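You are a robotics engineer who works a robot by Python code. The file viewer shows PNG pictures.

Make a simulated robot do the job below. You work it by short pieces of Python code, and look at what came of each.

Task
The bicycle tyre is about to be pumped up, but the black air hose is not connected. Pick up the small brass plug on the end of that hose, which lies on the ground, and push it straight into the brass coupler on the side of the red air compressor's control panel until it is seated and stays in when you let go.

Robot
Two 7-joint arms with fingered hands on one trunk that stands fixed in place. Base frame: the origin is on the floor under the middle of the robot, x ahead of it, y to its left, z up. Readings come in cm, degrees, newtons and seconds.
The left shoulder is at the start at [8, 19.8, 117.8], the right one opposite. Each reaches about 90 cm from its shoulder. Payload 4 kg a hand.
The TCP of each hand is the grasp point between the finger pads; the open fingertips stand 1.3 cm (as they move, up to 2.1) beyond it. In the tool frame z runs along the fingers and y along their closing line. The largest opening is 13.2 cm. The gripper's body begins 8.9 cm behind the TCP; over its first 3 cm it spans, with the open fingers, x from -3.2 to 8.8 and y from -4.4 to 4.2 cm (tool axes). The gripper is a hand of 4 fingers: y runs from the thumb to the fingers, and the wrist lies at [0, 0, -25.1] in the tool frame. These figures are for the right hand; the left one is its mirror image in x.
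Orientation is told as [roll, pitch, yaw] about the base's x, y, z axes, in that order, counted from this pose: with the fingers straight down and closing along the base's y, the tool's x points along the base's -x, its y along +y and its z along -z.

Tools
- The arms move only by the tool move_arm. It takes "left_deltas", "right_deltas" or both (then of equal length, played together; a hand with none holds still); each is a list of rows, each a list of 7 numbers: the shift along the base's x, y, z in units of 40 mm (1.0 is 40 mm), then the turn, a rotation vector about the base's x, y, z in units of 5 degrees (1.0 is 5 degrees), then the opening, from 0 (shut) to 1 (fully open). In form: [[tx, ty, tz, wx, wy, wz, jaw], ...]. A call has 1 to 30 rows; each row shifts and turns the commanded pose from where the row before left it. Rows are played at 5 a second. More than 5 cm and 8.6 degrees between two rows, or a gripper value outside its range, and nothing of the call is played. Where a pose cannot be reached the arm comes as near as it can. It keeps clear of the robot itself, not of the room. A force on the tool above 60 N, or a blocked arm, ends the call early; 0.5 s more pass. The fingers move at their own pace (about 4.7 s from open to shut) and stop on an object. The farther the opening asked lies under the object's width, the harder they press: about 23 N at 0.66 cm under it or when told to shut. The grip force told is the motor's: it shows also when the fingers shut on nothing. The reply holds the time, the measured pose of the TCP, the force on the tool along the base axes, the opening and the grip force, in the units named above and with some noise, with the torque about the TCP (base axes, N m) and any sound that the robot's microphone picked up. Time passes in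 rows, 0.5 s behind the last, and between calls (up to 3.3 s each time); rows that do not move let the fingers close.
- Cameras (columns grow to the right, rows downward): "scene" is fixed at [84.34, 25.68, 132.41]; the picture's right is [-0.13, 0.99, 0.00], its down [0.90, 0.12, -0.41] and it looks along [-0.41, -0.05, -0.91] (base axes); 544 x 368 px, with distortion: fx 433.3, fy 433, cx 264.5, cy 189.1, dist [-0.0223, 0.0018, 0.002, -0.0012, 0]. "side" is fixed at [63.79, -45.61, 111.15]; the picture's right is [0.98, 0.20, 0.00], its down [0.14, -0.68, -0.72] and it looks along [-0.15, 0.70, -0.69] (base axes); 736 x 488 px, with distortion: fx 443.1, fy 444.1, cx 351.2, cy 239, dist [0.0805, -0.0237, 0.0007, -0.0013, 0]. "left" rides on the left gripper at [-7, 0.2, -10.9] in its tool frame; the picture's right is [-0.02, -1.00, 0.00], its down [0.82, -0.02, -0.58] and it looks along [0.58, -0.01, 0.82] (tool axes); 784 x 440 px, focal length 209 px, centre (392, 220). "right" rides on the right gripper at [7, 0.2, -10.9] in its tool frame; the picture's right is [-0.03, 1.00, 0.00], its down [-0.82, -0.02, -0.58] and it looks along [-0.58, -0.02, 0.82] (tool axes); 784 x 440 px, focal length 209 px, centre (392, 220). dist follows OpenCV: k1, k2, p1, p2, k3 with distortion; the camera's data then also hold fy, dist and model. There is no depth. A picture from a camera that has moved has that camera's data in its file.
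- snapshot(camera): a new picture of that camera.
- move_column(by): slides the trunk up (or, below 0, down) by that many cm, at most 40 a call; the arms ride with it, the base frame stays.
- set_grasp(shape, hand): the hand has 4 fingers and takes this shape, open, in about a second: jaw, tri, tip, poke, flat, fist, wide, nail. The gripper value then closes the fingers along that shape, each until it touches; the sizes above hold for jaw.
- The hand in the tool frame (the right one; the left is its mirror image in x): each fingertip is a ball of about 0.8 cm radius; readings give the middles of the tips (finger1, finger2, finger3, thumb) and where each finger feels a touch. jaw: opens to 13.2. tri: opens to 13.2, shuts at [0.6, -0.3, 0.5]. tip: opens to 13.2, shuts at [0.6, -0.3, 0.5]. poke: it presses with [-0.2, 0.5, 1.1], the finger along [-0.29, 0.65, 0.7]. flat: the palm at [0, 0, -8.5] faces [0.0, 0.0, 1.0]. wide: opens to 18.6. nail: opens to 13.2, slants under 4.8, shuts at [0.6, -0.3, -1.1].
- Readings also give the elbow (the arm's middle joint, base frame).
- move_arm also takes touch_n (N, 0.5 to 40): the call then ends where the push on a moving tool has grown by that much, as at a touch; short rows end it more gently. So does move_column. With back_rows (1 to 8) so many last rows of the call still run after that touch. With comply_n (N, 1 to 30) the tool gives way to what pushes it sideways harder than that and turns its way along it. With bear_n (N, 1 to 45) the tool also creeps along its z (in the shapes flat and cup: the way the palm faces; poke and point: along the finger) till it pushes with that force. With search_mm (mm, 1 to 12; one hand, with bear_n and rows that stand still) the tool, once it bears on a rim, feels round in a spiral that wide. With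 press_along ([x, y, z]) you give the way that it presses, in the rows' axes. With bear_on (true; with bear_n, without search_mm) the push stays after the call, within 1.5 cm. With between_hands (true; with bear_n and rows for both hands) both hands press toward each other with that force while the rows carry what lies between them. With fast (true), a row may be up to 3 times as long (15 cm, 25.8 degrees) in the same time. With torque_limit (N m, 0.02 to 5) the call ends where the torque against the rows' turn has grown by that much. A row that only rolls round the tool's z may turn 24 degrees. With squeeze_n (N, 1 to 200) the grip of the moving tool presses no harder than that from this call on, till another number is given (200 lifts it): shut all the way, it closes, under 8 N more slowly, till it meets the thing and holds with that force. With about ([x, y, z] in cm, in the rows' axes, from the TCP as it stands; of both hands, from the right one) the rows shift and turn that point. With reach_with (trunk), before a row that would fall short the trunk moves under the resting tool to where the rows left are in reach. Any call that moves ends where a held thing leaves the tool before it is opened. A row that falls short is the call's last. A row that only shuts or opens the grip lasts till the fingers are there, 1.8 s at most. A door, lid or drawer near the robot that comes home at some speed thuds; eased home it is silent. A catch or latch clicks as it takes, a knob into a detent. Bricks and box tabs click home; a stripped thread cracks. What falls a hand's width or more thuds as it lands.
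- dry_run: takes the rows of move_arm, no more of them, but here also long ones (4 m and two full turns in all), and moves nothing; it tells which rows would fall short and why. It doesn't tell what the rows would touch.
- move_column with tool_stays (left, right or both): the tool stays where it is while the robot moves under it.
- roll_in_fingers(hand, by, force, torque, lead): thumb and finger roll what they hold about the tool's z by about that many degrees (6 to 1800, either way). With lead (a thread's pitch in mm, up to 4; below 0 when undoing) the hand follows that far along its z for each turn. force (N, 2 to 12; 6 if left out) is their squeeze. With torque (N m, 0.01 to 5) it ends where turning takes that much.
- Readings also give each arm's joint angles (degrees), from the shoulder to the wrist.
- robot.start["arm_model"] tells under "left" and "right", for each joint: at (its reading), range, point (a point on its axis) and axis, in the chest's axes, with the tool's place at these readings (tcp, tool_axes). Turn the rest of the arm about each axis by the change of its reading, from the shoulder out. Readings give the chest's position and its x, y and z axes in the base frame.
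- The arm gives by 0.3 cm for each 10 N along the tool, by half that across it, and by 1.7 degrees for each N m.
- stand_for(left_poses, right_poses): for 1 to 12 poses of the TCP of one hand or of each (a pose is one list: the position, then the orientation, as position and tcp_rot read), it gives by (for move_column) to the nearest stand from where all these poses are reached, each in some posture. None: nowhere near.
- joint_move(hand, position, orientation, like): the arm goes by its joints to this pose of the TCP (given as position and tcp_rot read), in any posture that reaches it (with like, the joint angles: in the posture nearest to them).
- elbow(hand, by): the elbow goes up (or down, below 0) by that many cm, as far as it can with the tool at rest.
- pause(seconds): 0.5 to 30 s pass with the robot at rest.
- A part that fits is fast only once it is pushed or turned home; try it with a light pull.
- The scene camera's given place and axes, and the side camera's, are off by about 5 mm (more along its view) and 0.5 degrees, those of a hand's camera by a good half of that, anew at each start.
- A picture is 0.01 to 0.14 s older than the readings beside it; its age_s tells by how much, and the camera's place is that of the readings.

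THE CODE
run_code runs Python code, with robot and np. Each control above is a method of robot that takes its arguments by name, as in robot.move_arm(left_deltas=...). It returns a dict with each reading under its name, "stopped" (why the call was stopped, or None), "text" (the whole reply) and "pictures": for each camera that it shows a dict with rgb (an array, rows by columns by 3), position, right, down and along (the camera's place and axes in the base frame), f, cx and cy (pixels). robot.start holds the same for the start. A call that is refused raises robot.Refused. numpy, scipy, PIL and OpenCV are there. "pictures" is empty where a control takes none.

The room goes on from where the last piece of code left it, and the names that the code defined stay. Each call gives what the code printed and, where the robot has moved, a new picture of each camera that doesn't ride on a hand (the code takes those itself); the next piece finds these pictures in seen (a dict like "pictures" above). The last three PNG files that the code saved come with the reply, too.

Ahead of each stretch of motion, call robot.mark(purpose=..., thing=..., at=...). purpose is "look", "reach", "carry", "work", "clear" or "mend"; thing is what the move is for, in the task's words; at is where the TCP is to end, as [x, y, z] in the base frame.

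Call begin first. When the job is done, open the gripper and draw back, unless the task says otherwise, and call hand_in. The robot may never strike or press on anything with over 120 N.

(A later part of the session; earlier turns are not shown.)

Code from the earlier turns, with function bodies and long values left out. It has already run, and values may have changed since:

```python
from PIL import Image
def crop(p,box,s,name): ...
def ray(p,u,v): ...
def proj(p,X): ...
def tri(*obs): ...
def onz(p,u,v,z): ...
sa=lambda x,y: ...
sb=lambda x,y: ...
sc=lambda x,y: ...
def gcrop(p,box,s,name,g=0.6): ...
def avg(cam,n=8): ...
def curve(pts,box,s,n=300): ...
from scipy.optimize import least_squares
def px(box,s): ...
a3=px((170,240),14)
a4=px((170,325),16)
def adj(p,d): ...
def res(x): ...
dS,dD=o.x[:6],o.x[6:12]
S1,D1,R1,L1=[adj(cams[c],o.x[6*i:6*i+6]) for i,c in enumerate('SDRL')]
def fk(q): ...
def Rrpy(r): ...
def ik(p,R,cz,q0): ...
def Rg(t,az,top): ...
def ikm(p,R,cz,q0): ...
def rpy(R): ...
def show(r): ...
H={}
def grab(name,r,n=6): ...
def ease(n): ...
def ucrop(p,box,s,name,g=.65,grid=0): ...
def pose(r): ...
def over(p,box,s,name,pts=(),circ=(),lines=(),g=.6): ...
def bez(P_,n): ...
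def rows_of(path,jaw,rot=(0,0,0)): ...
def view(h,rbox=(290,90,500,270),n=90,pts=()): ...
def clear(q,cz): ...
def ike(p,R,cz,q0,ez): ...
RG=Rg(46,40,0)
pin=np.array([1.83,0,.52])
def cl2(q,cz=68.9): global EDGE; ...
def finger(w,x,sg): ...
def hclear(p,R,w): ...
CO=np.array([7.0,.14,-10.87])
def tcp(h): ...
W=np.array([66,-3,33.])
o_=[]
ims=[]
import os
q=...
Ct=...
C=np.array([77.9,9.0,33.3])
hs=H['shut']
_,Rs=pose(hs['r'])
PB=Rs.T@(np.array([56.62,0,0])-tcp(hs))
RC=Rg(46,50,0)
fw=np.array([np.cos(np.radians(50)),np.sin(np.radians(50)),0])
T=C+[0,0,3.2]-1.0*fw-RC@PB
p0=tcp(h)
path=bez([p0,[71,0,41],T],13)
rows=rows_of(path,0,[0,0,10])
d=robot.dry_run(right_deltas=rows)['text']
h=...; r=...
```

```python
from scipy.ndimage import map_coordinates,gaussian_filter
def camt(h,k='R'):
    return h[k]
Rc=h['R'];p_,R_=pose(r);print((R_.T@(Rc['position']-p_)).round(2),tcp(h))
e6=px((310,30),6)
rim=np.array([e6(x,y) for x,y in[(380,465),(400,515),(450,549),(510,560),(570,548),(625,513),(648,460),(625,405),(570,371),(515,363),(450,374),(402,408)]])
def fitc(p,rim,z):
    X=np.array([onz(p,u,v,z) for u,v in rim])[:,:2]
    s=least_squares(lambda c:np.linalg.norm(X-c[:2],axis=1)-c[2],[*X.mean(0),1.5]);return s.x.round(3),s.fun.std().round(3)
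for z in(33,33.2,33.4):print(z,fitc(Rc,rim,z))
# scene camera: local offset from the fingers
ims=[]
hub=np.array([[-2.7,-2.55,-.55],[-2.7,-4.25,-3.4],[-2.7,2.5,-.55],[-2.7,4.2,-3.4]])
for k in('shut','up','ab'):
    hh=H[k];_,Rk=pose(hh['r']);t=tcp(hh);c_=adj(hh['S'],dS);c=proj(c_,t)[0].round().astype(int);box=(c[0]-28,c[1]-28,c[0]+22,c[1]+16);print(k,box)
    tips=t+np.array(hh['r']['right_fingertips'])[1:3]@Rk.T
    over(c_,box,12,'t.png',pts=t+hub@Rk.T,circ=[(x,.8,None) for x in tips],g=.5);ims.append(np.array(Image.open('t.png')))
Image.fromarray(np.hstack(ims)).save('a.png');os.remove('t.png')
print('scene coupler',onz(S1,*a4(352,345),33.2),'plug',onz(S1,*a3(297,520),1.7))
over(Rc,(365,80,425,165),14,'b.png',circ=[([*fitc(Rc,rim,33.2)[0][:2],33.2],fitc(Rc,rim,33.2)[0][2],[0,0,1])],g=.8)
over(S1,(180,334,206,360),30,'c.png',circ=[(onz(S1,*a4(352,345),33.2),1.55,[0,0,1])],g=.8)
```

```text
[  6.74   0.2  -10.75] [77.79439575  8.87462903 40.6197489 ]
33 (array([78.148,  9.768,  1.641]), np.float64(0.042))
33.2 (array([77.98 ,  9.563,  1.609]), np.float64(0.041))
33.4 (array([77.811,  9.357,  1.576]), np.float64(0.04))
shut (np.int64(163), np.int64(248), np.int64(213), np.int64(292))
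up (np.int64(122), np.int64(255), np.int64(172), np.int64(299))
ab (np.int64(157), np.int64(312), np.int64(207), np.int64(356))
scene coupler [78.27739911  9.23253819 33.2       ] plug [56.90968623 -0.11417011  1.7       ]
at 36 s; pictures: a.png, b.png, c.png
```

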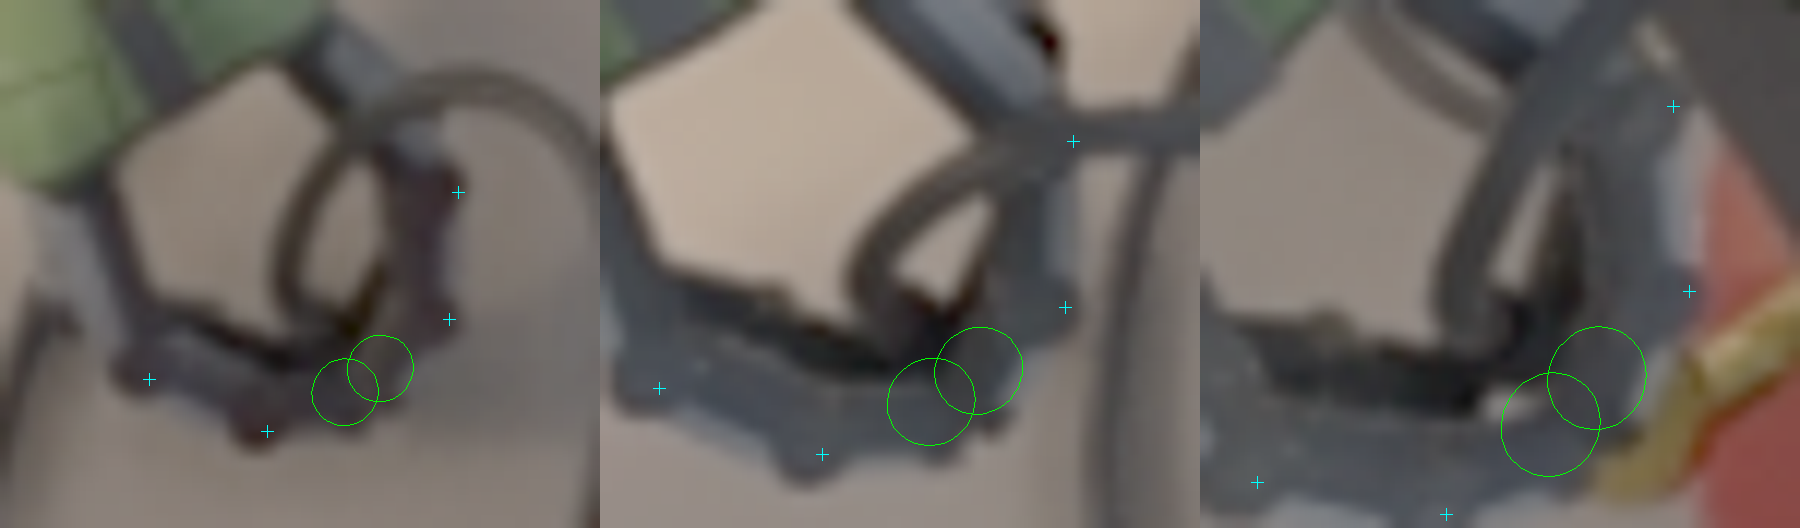

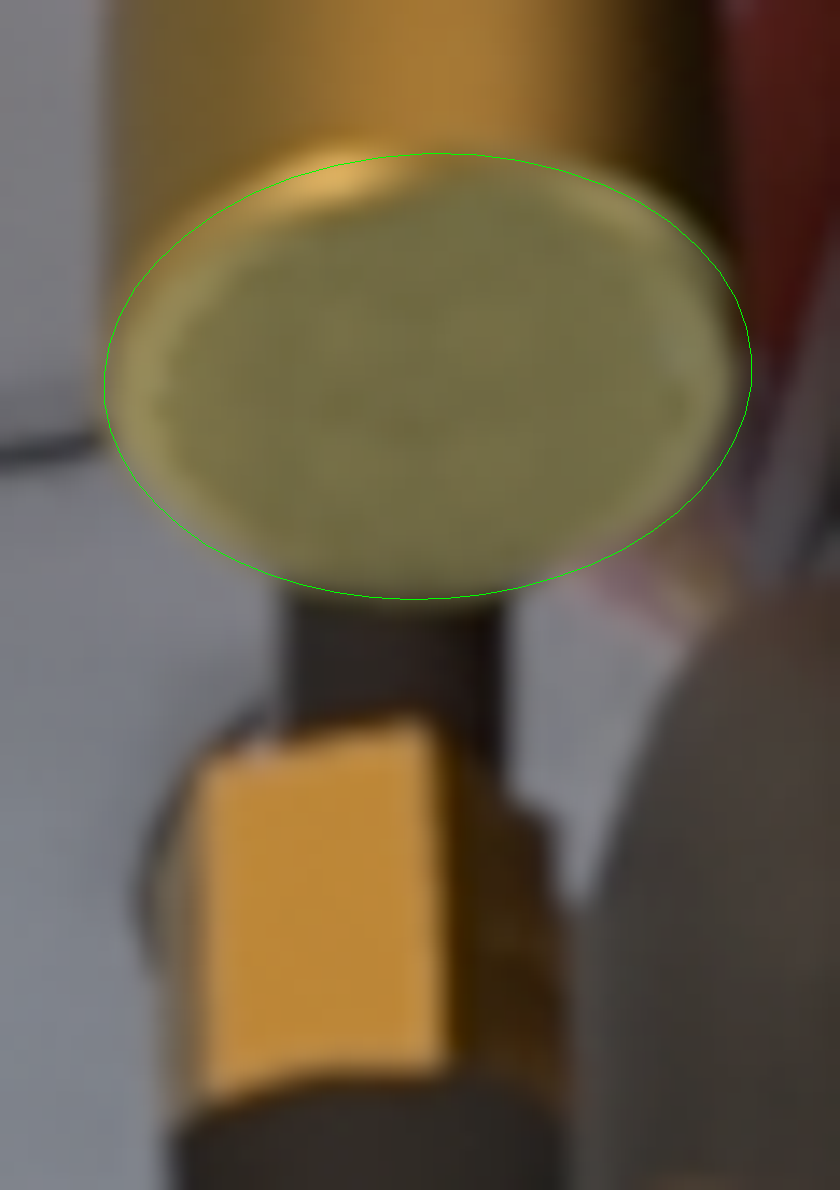

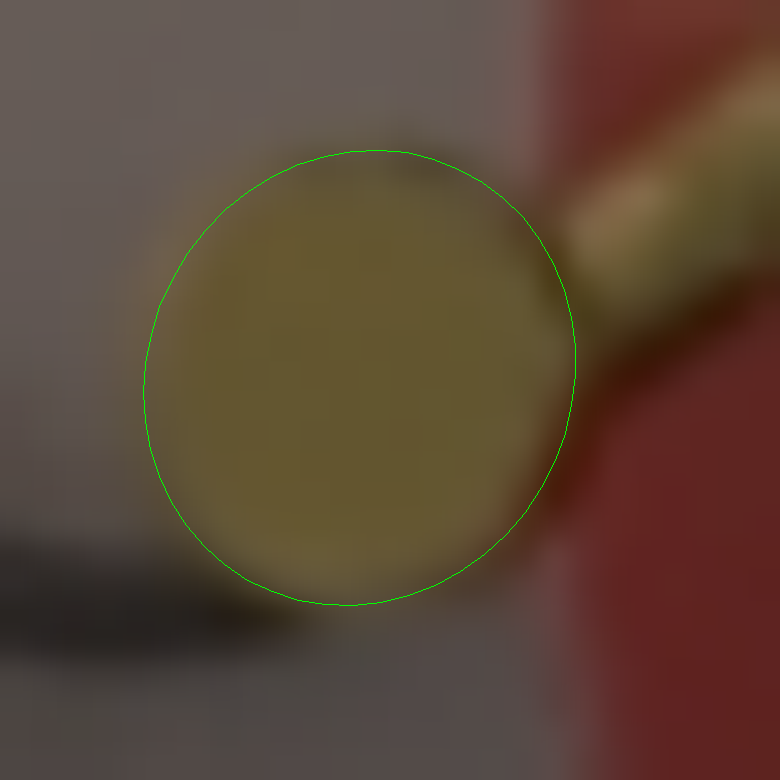

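```python
lf=np.array([-fw[1],fw[0],0])
tc=Rc['position']-R_@CO
ax=tc+R_@np.array([1.82,0,.36])
def onplane(p,u,v,X,n):
    o,d=ray(p,u,v);return o+d*((X-o)@n)/(d@n)
b=onplane(Rc,390.5,139,ax,fw);tp=onplane(Rc,*e6(501,1155),ax,fw);print(ax,b,tp,np.degrees((tp-b)@lf/np.linalg.norm(tp-b)))
d1=np.array([77.83,9.37,33.38])-b
d2=np.array([77.84,9.34,33.3])-(tcp(h)+R_@PB)
for d in(d1,d2):print(d.round(2),(d@fw).round(2),(d@lf).round(2))
```

```text
[77.19221587  8.18529688 39.09534828] [77.22933639  8.15414907 36.41772941] [77.18508925  8.19127683 41.46526236] 0.6556110534768909
[ 0.6   1.22 -3.04] 1.32 0.32
[ 0.6   1.13 -3.22] 1.25 0.27
at 36 s; pictures: none, as the robot has not moved
```

```python
dl=1.28*fw+.3*lf
robot.mark(purpose='carry',thing='brass plug on the air hose',at=(tcp(h)+dl+[0,0,-2.4]).round(1).tolist())
r=robot.move_arm(right_deltas=rows_of(bez([[0,0,0],dl+[0,0,-.9],dl+[0,0,-2.4]],6),0));show(r)
h=grab('ab2',r);Rc=h['R'];p_,R_=pose(r);print((R_.T@(Rc['position']-p_)).round(2),tcp(h),Rc['position']-H['ab']['R']['position'],dl)
C=np.array([77.83,9.37,33.38])
bcam=b-H['ab']['R']['position']
over(Rc,(345,70,445,180),11,'a.png',circ=[(C,1.576,[0,0,1])],pts=[C,Rc['position']+bcam],g=.8)
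print(Rc['position']+bcam)
```

```text
{'stopped': None, 'time_s': 37.4, 'position': [78.31, 9.95, 38.27], 'tcp_rot': [-0.1, -46.0, 49.9], 'contact_force': [-0.3, -1.4, -0.9], 'ft_torque': [0.01, -0.02, 0.09], 'width': 1.51, 'grasp_force': 23.2, 'shape': 'tri', 'fingertips': [[1.74, 1.18, 0.3], [-1.8, 0.48, 0.09], [-1.87, -0.53, 0.1], [1.82, -1.44, 0.39]], 'touch': [[1.9, 0.84, 0.3], None, None, [1.79, -0.93, 0.36]], 'joint angles': [-15.1, 53.6, 8.7, 37.5, 48.1, -73.2, -109.2], 'elbow': [37.01, -12.06, 54.28], "right joints allow a turn about the tool's z of": [290.0, -60.0], 'chest position': [0.29, 0.01, 68.91]}
["right joints allow a turn about the tool's z of: [290.0, -60.0]", 'stops so far: 1']
[  6.92   0.08 -10.76] [78.39676508  9.99537601 38.2597489 ] [ 0.57  1.09 -2.4 ] [0.59295481 1.17337317 0.        ]
[77.79933639  9.24414907 34.01772941]
at 37 s; pictures: scene, side, a.png
```

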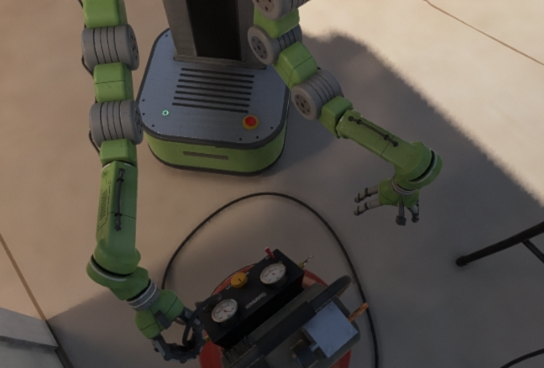

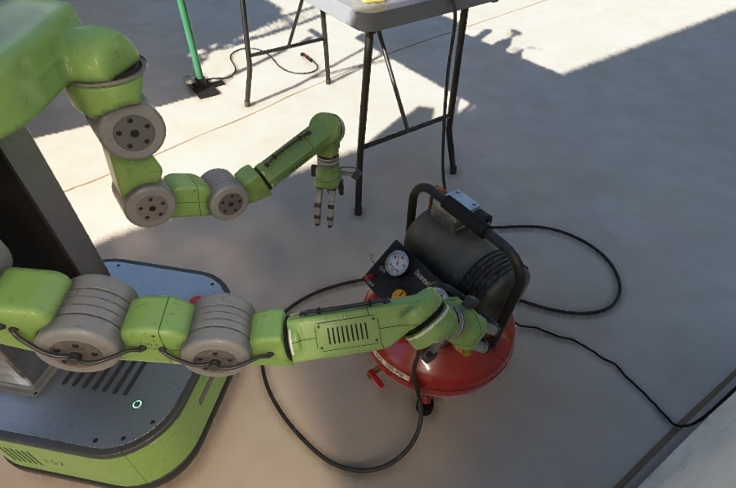

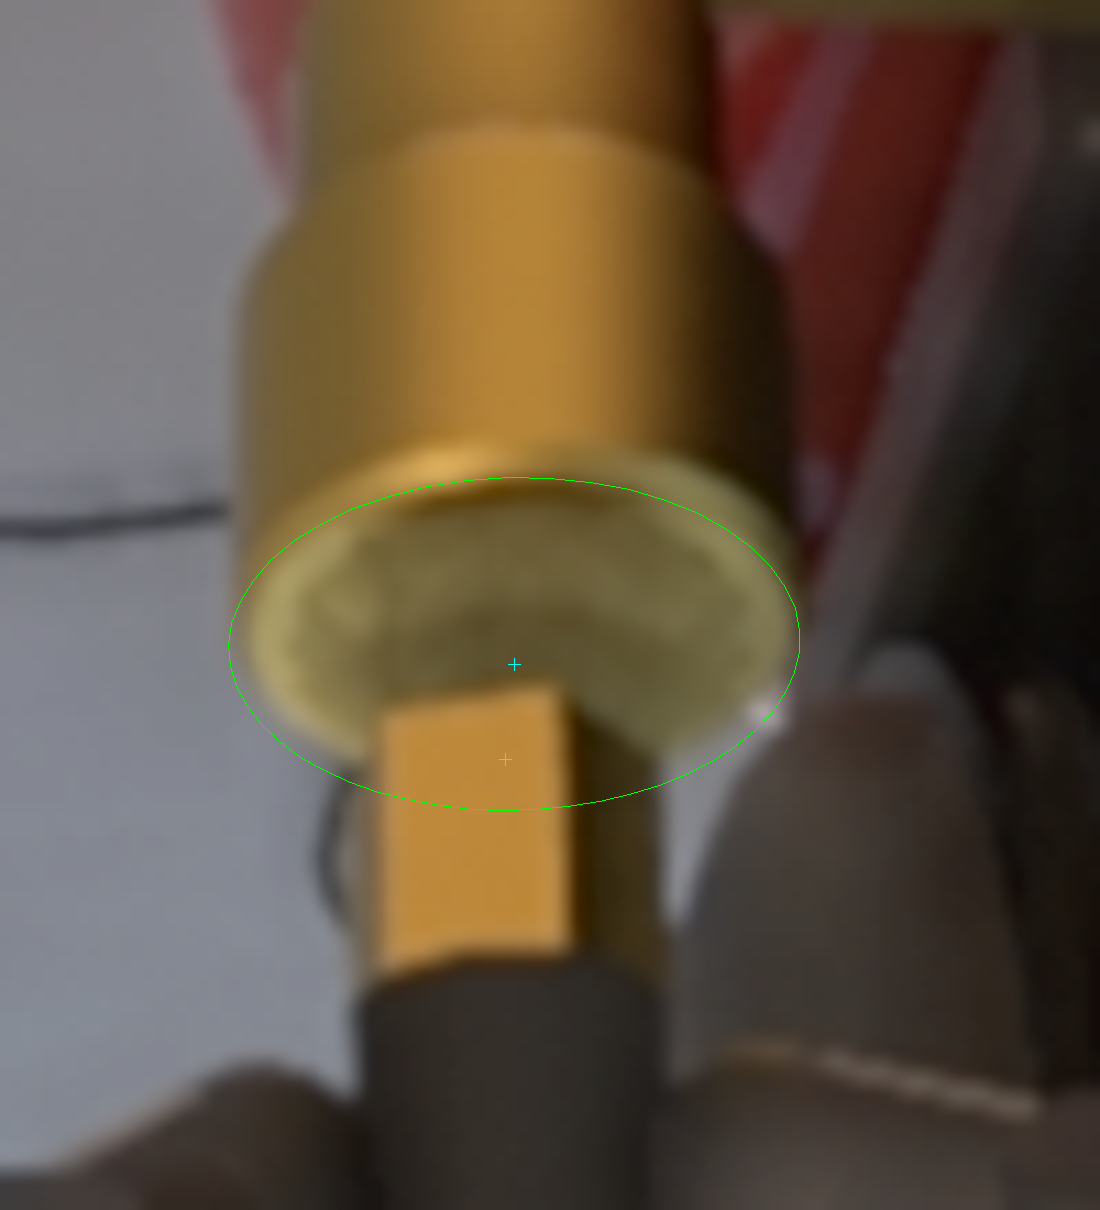

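```python
robot.mark(purpose='work',thing='brass plug into the brass coupler',at=(tcp(h)+[0,0,-2.2]).round(1).tolist())
rows=[[*((.035*lf if i<2 else 0*lf)/4+[0,0,-.2/4]),0,0,0,0] for i in range(11)]
r=robot.move_arm(right_deltas=rows,touch_n=4);show(r)
h=grab('t1',r);Rc=h['R'];print(tcp(h),Rc['position']+bcam)
over(Rc,(345,90,445,200),11,'a.png',pts=[Rc['position']+bcam],g=.8)
```

```text
{'stopped': "stopped in row 6 (right hand): the force on the tool changed by as much as was asked; the commanded pose now lies on the row's line, as far along as the tool got", 'time_s': 39.2, 'position': [78.37, 9.97, 37.6], 'tcp_rot': [-0.2, -46.0, 50.0], 'contact_force': [0.4, -0.2, 0.3], 'ft_torque': [-0.05, -0.03, 0.05], 'width': 1.51, 'grasp_force': 22.9, 'shape': 'tri', 'fingertips': [[1.74, 1.18, 0.3], [-1.8, 0.48, 0.09], [-1.87, -0.53, 0.1], [1.82, -1.44, 0.39]], 'touch': [[1.91, 0.75, 0.29], None, None, [1.81, -0.91, 0.38]], 'joint angles': [-15.1, 53.3, 8.2, 37.4, 47.9, -72.3, -109.9], 'elbow': [36.75, -11.67, 54.13], "right joints allow a turn about the tool's z of": [290.0, -60.0], 'chest position': [0.27, 0.01, 68.9]}
["right joints allow a turn about the tool's z of: [290.0, -60.0]", 'stops so far: 1', "stopped in row 6 (right hand): the force on the tool changed by as much as was asked; the commanded pose now lies on the row's line, as far along as the tool got"]
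[78.34185328 10.01677471 37.62321839] [77.68933639  9.26414907 33.39772941]
at 39 s; pictures: scene, side, a.png
```

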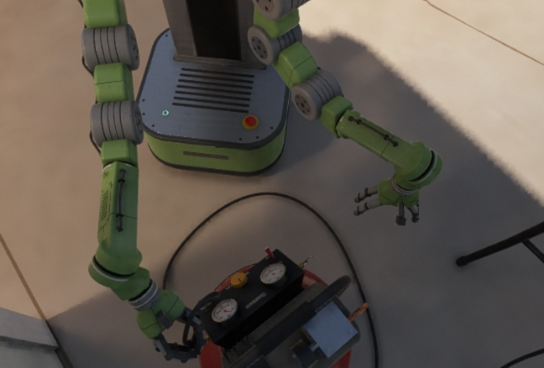

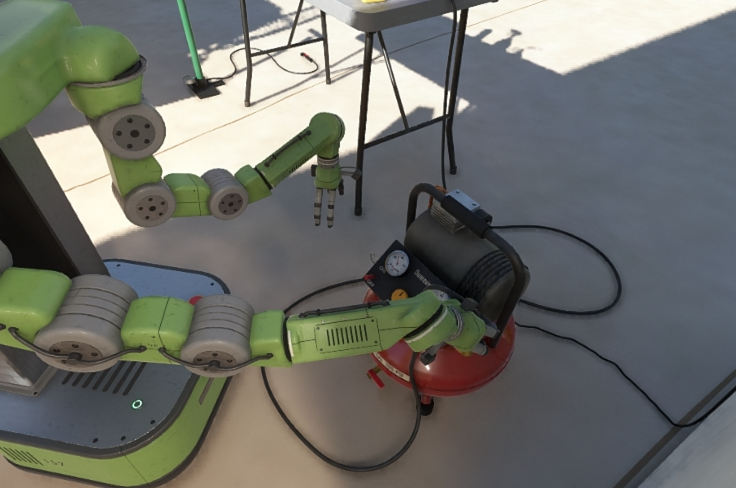

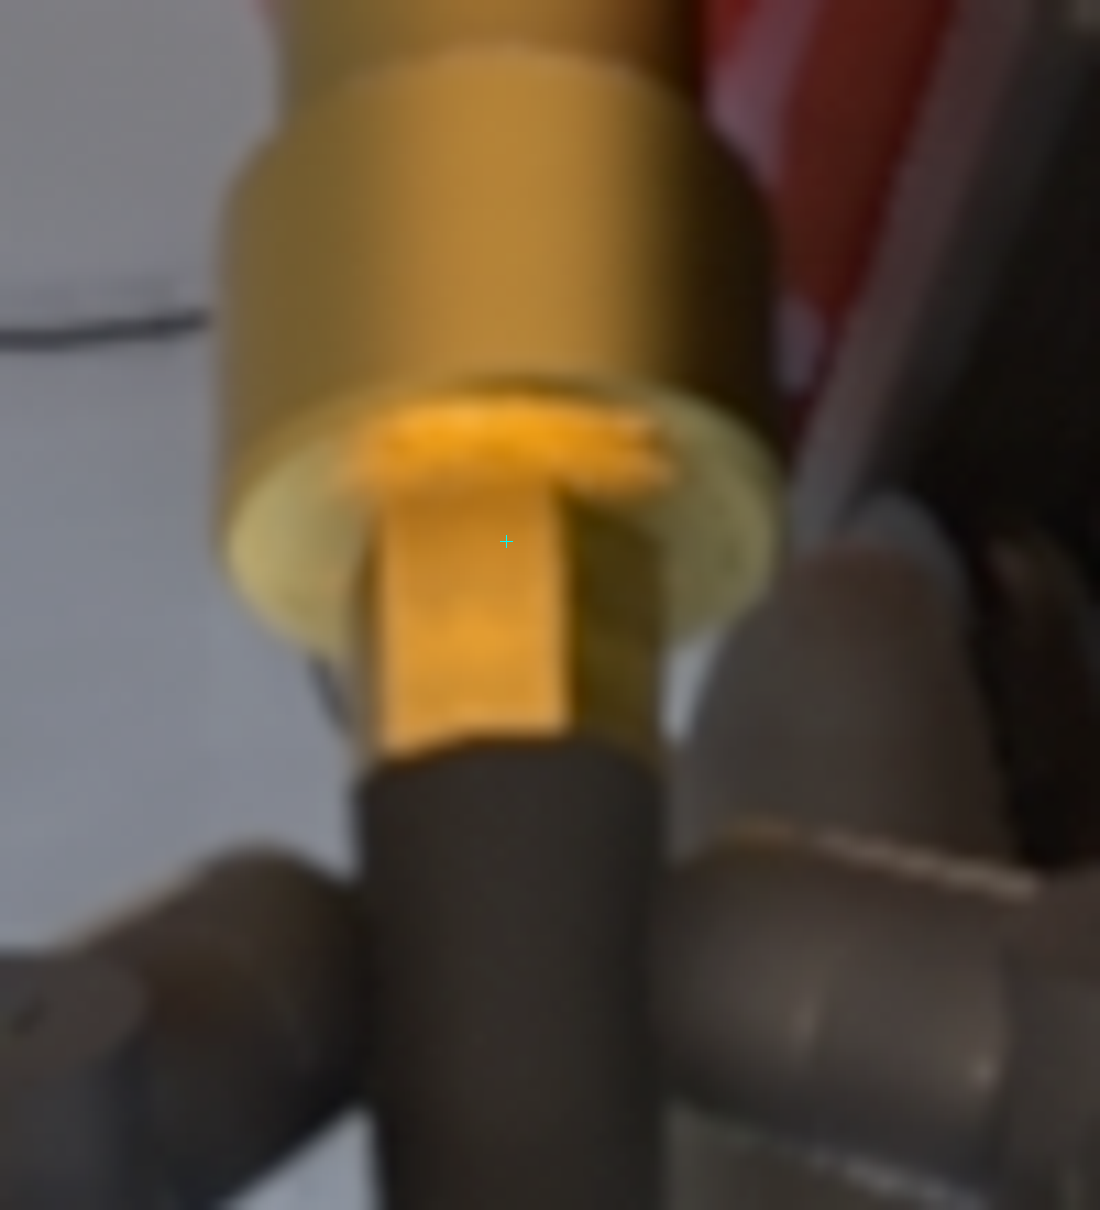

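```python
def edge_pts(p,segs,ch):
    a=p['rgb'].astype(float)@np.array(ch);out=[]
    for (u0,v0),(u1,v1) in segs:
        t=np.linspace(0,1,81);v=map_coordinates(a,[v0+(v1-v0)*t,u0+(u1-u0)*t],order=3);g=np.abs(np.gradient(v));i=np.argmax(g[4:-4])+4
        out.append((u0+(u1-u0)*t[i],v0+(v1-v0)*t[i]))
    return np.array(out)
e7=px((345,90),11);e8=px((345,70),11)
B=Rc['position']+bcam
# hex corners from the picture just before (same place in the hand)
R2=H['ab2']['R'];B2=R2['position']+bcam
for dz in(-.1,0,.1):
    cs=np.array([onz(R2,*e8(x,y),B2[2]+dz) for x,y in[(378,708),(562,680),(660,752)]]);print(dz,np.linalg.norm(np.diff(cs,axis=0),axis=1).round(3),((cs[0]+cs[2]-cs[1]-B2)@np.c_[fw,lf]).round(2),((cs-B2)@np.c_[fw,lf]).round(2).tolist())
far=edge_pts(Rc,[(e7(*a),e7(*b_)) for a,b_ in[((275,560),(185,575)),((285,575),(210,625)),((305,595),(250,665)),((725,555),(815,570)),((710,575),(775,635)),((680,590),(720,670))]],[.5,.5,-1])
print(fitc(Rc,far,B[2]-.04),B)
X=np.array([onz(Rc,u,v,B[2]-.04) for u,v in far])[:,:2]
for rad in(1.5,1.55):
    s=least_squares(lambda c:np.linalg.norm(X-c,axis=1)-rad,B[:2]);print(rad,((np.r_[s.x,B[2]]-B)@np.c_[fw,lf]).round(2),s.fun.round(2))
hexL=[B+.86*(np.cos(a)*fw+np.sin(a)*lf) for a in np.radians(np.arange(0,361,60)+40)]
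over(Rc,(355,90,425,170),14,'a.png',pts=[B],circ=[(B-[0,0,.08],1.55,[0,0,1]),(B-[0,0,2],1.55,[0,0,1])],lines=[hexL,np.array(hexL)+[0,0,1.5]],g=.8)
over(R2,(355,90,425,170),14,'b.png',pts=[B2],lines=[np.array(hexL)-B+B2,np.array(hexL)-B+B2+[0,0,1.5]],g=.8)
```

```text
-0.1 [1.002 0.902] [ 0.35 -0.13] [[-0.37, -0.67], [-0.59, 0.31], [0.13, 0.85]]
0 [0.987 0.888] [ 0.17 -0.12] [[-0.54, -0.66], [-0.75, 0.31], [-0.04, 0.84]]
0.1 [0.973 0.875] [-0.   -0.12] [[-0.7, -0.64], [-0.91, 0.31], [-0.21, 0.83]]
(array([77.779,  9.325,  1.563]), np.float64(0.023)) [77.68933639  9.26414907 33.39772941]
1.5 [ 0.24 -0.04] [ 0.02  0.02  0.02  0.07  0.02 -0.05]
1.55 [ 0.13 -0.03] [-0.02  0.    0.03  0.03  0.01 -0.04]
at 39 s; pictures: a.png, b.png
```

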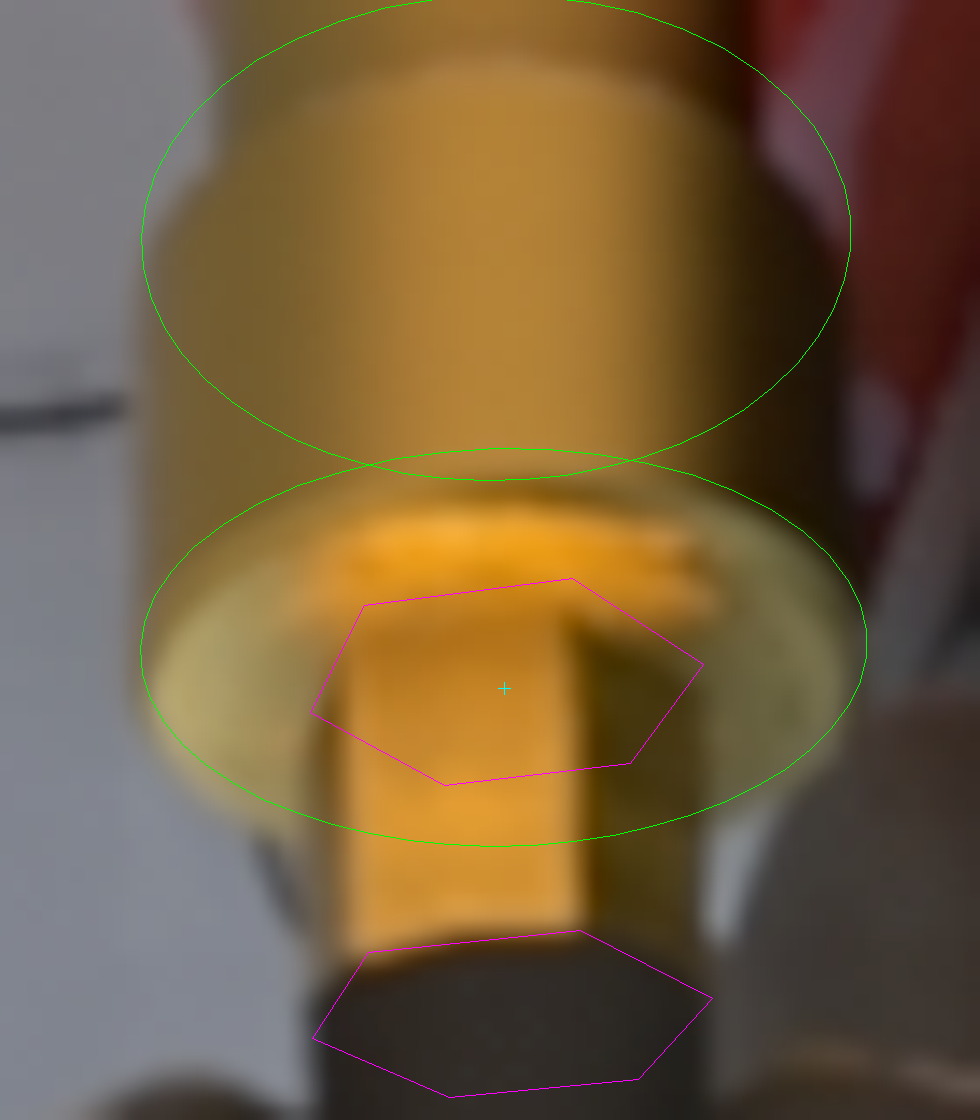

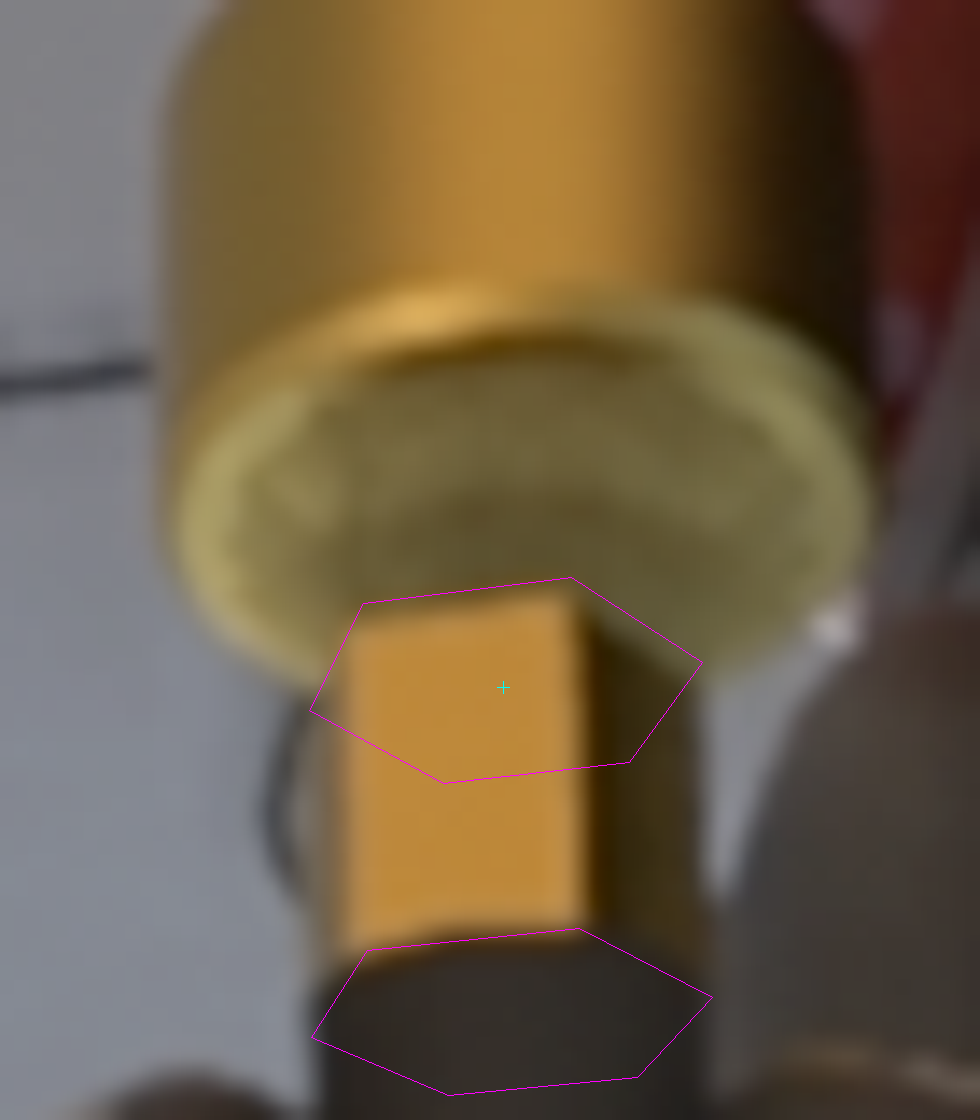

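```python
robot.mark(purpose='work',thing='brass plug into the brass coupler',at=(tcp(h)+[0,0,-1.4]).round(1).tolist())
rows=[[*((.025*fw if i<4 else 0*lf)/4+[0,0,-.13/4]),0,0,0,0] for i in range(14)]
r=robot.move_arm(right_deltas=rows,touch_n=16);show(r)
h=grab('t2',r);Rc=h['R'];print(tcp(h),Rc['position']+bcam)
over(Rc,(335,95,455,235),8,'a.png',pts=[Rc['position']+bcam],g=.8)
```

```text
{'stopped': "stopped in row 10 (right hand): the force on the tool changed by as much as was asked; the commanded pose now lies on the row's line, as far along as the tool got", 'time_s': 41.8, 'position': [78.48, 10.02, 37.5], 'tcp_rot': [0.0, -45.8, 50.1], 'contact_force': [-2.7, -2.0, 3.3], 'ft_torque': [-0.05, 0.07, 0.02], 'width': 1.55, 'grasp_force': 22.9, 'shape': 'tri', 'fingertips': [[1.74, 1.18, 0.3], [-1.8, 0.48, 0.09], [-1.87, -0.53, 0.1], [1.82, -1.44, 0.39]], 'touch': [[1.94, 0.72, 0.3], None, None, [1.82, -0.89, 0.36]], 'joint angles': [-15.2, 54.0, 7.9, 36.7, 47.8, -72.0, -110.1], 'elbow': [37.19, -11.6, 54.14], "right joints allow a turn about the tool's z of": [290.0, -60.0], 'chest position': [0.24, 0.0, 68.89]}
["right joints allow a turn about the tool's z of: [290.0, -60.0]", 'heard: snap', 'stops so far: 1', "stopped in row 10 (right hand): the force on the tool changed by as much as was asked; the commanded pose now lies on the row's line, as far along as the tool got"]
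[78.47765176 10.0483074  37.54012639] [77.88933639  9.25414907 33.36772941]
at 42 s; pictures: scene, side, a.png
```

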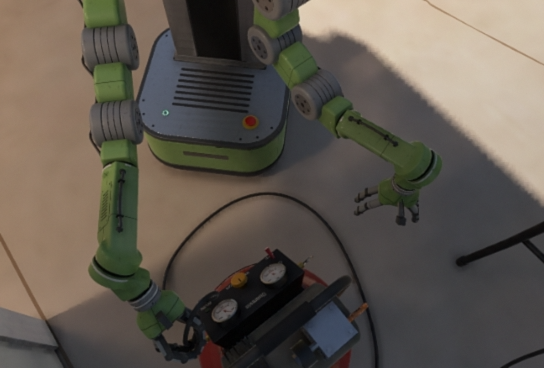

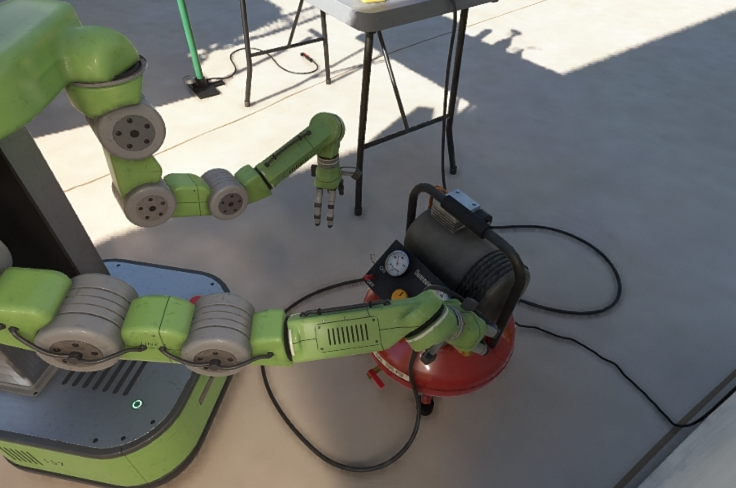

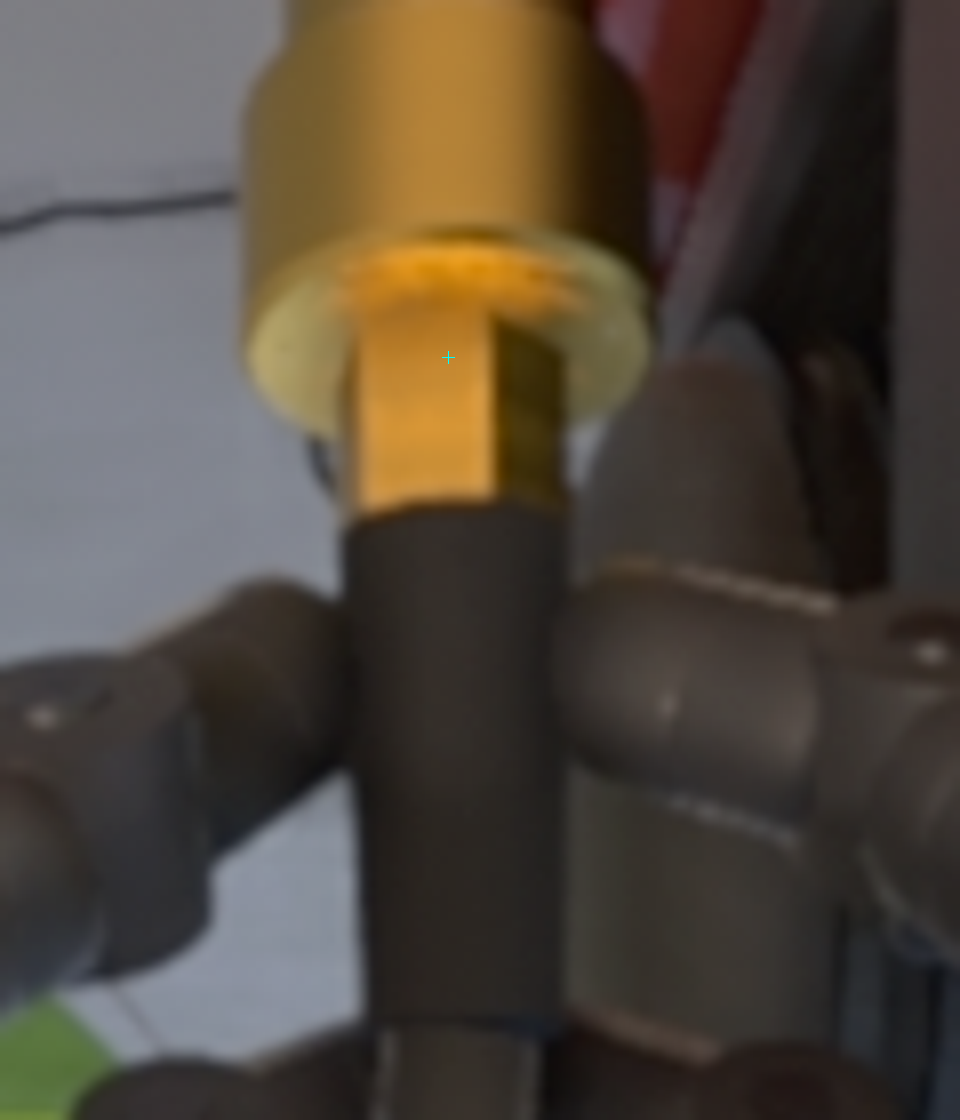

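```python
robot.mark(purpose='work',thing='light pull on the brass plug to check it is seated',at=(tcp(h)+[0,0,.2]).round(1).tolist())
rows=[[*((-.03*fw if i<3 else 0*lf)/4+[0,0,.1/4]),0,0,0,0] for i in range(5)]+[[0,0,0,0,0,0,0]]*2
r=robot.move_arm(right_deltas=rows,touch_n=10);show(r)
h=grab('t3',r);Rc=h['R'];print(tcp(h),Rc['position']+bcam)
over(Rc,(335,95,455,235),8,'a.png',g=.8)
```

```text
{'stopped': None, 'time_s': 43.3, 'position': [78.5, 9.99, 37.58], 'tcp_rot': [0.0, -45.9, 50.0], 'contact_force': [0.5, 1.4, -5.2], 'mean force': [0.76, 1.11, -4.52], 'ft_torque': [0.05, 0.01, 0.01], 'width': 1.5, 'grasp_force': 23.6, 'shape': 'tri', 'fingertips': [[1.74, 1.18, 0.3], [-1.8, 0.48, 0.09], [-1.87, -0.53, 0.1], [1.82, -1.44, 0.39]], 'touch': [[1.9, 0.76, 0.31], None, None, [1.8, -0.93, 0.34]], 'joint angles': [-15.1, 53.3, 8.5, 37.3, 48.0, -72.6, -109.7], 'elbow': [36.9, -11.86, 54.4], "right joints allow a turn about the tool's z of": [290.0, -60.0], 'chest position': [0.34, 0.03, 68.9]}
["right joints allow a turn about the tool's z of: [290.0, -60.0]", 'stops so far: 1']
[78.44409086 10.01765249 37.64820799] [77.80933639  9.23414907 33.46772941]
at 43 s; pictures: scene, side, a.png
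```

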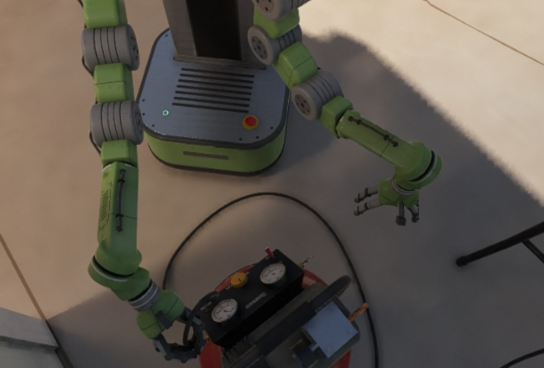

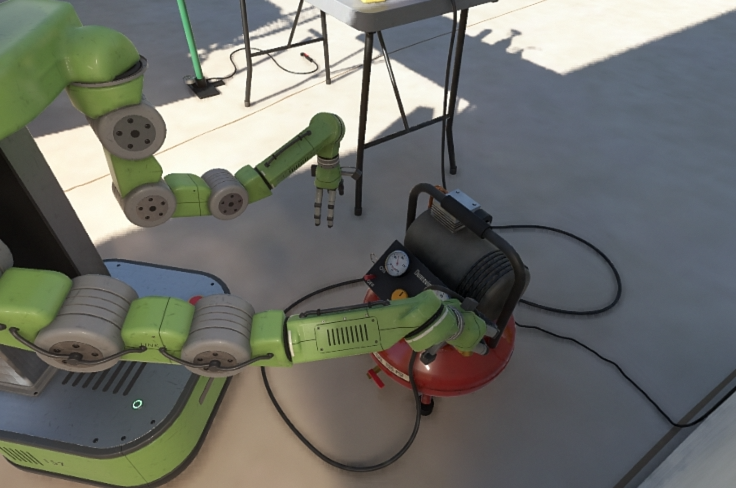

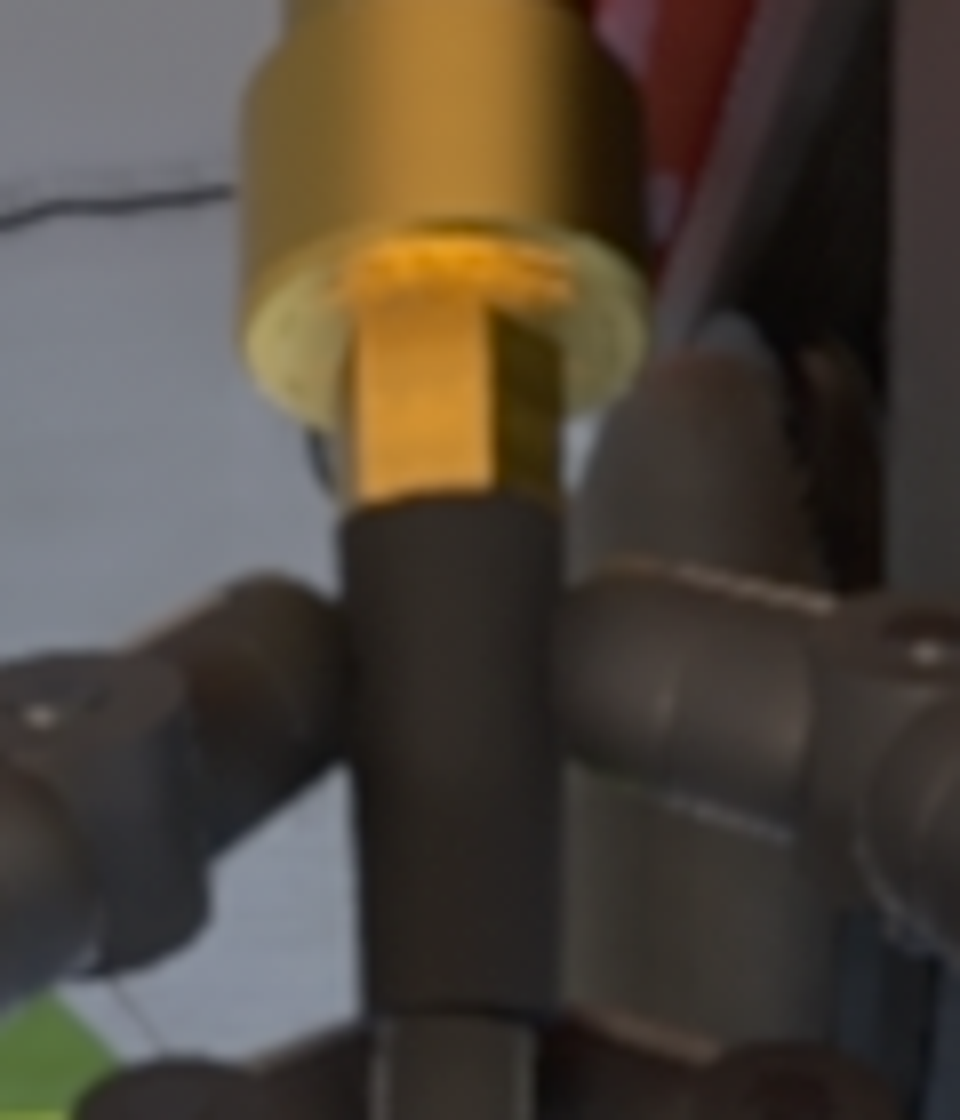

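```python
gcrop(h['R'],(0,0,784,440),2,'a.png',.7);gcrop(h['S'],(110,260,260,368),8,'b.png',.5);gcrop(h['D'],(370,250,530,420),7,'c.png',.5)
```

```text
at 43 s; pictures: a.png, b.png, c.png
```

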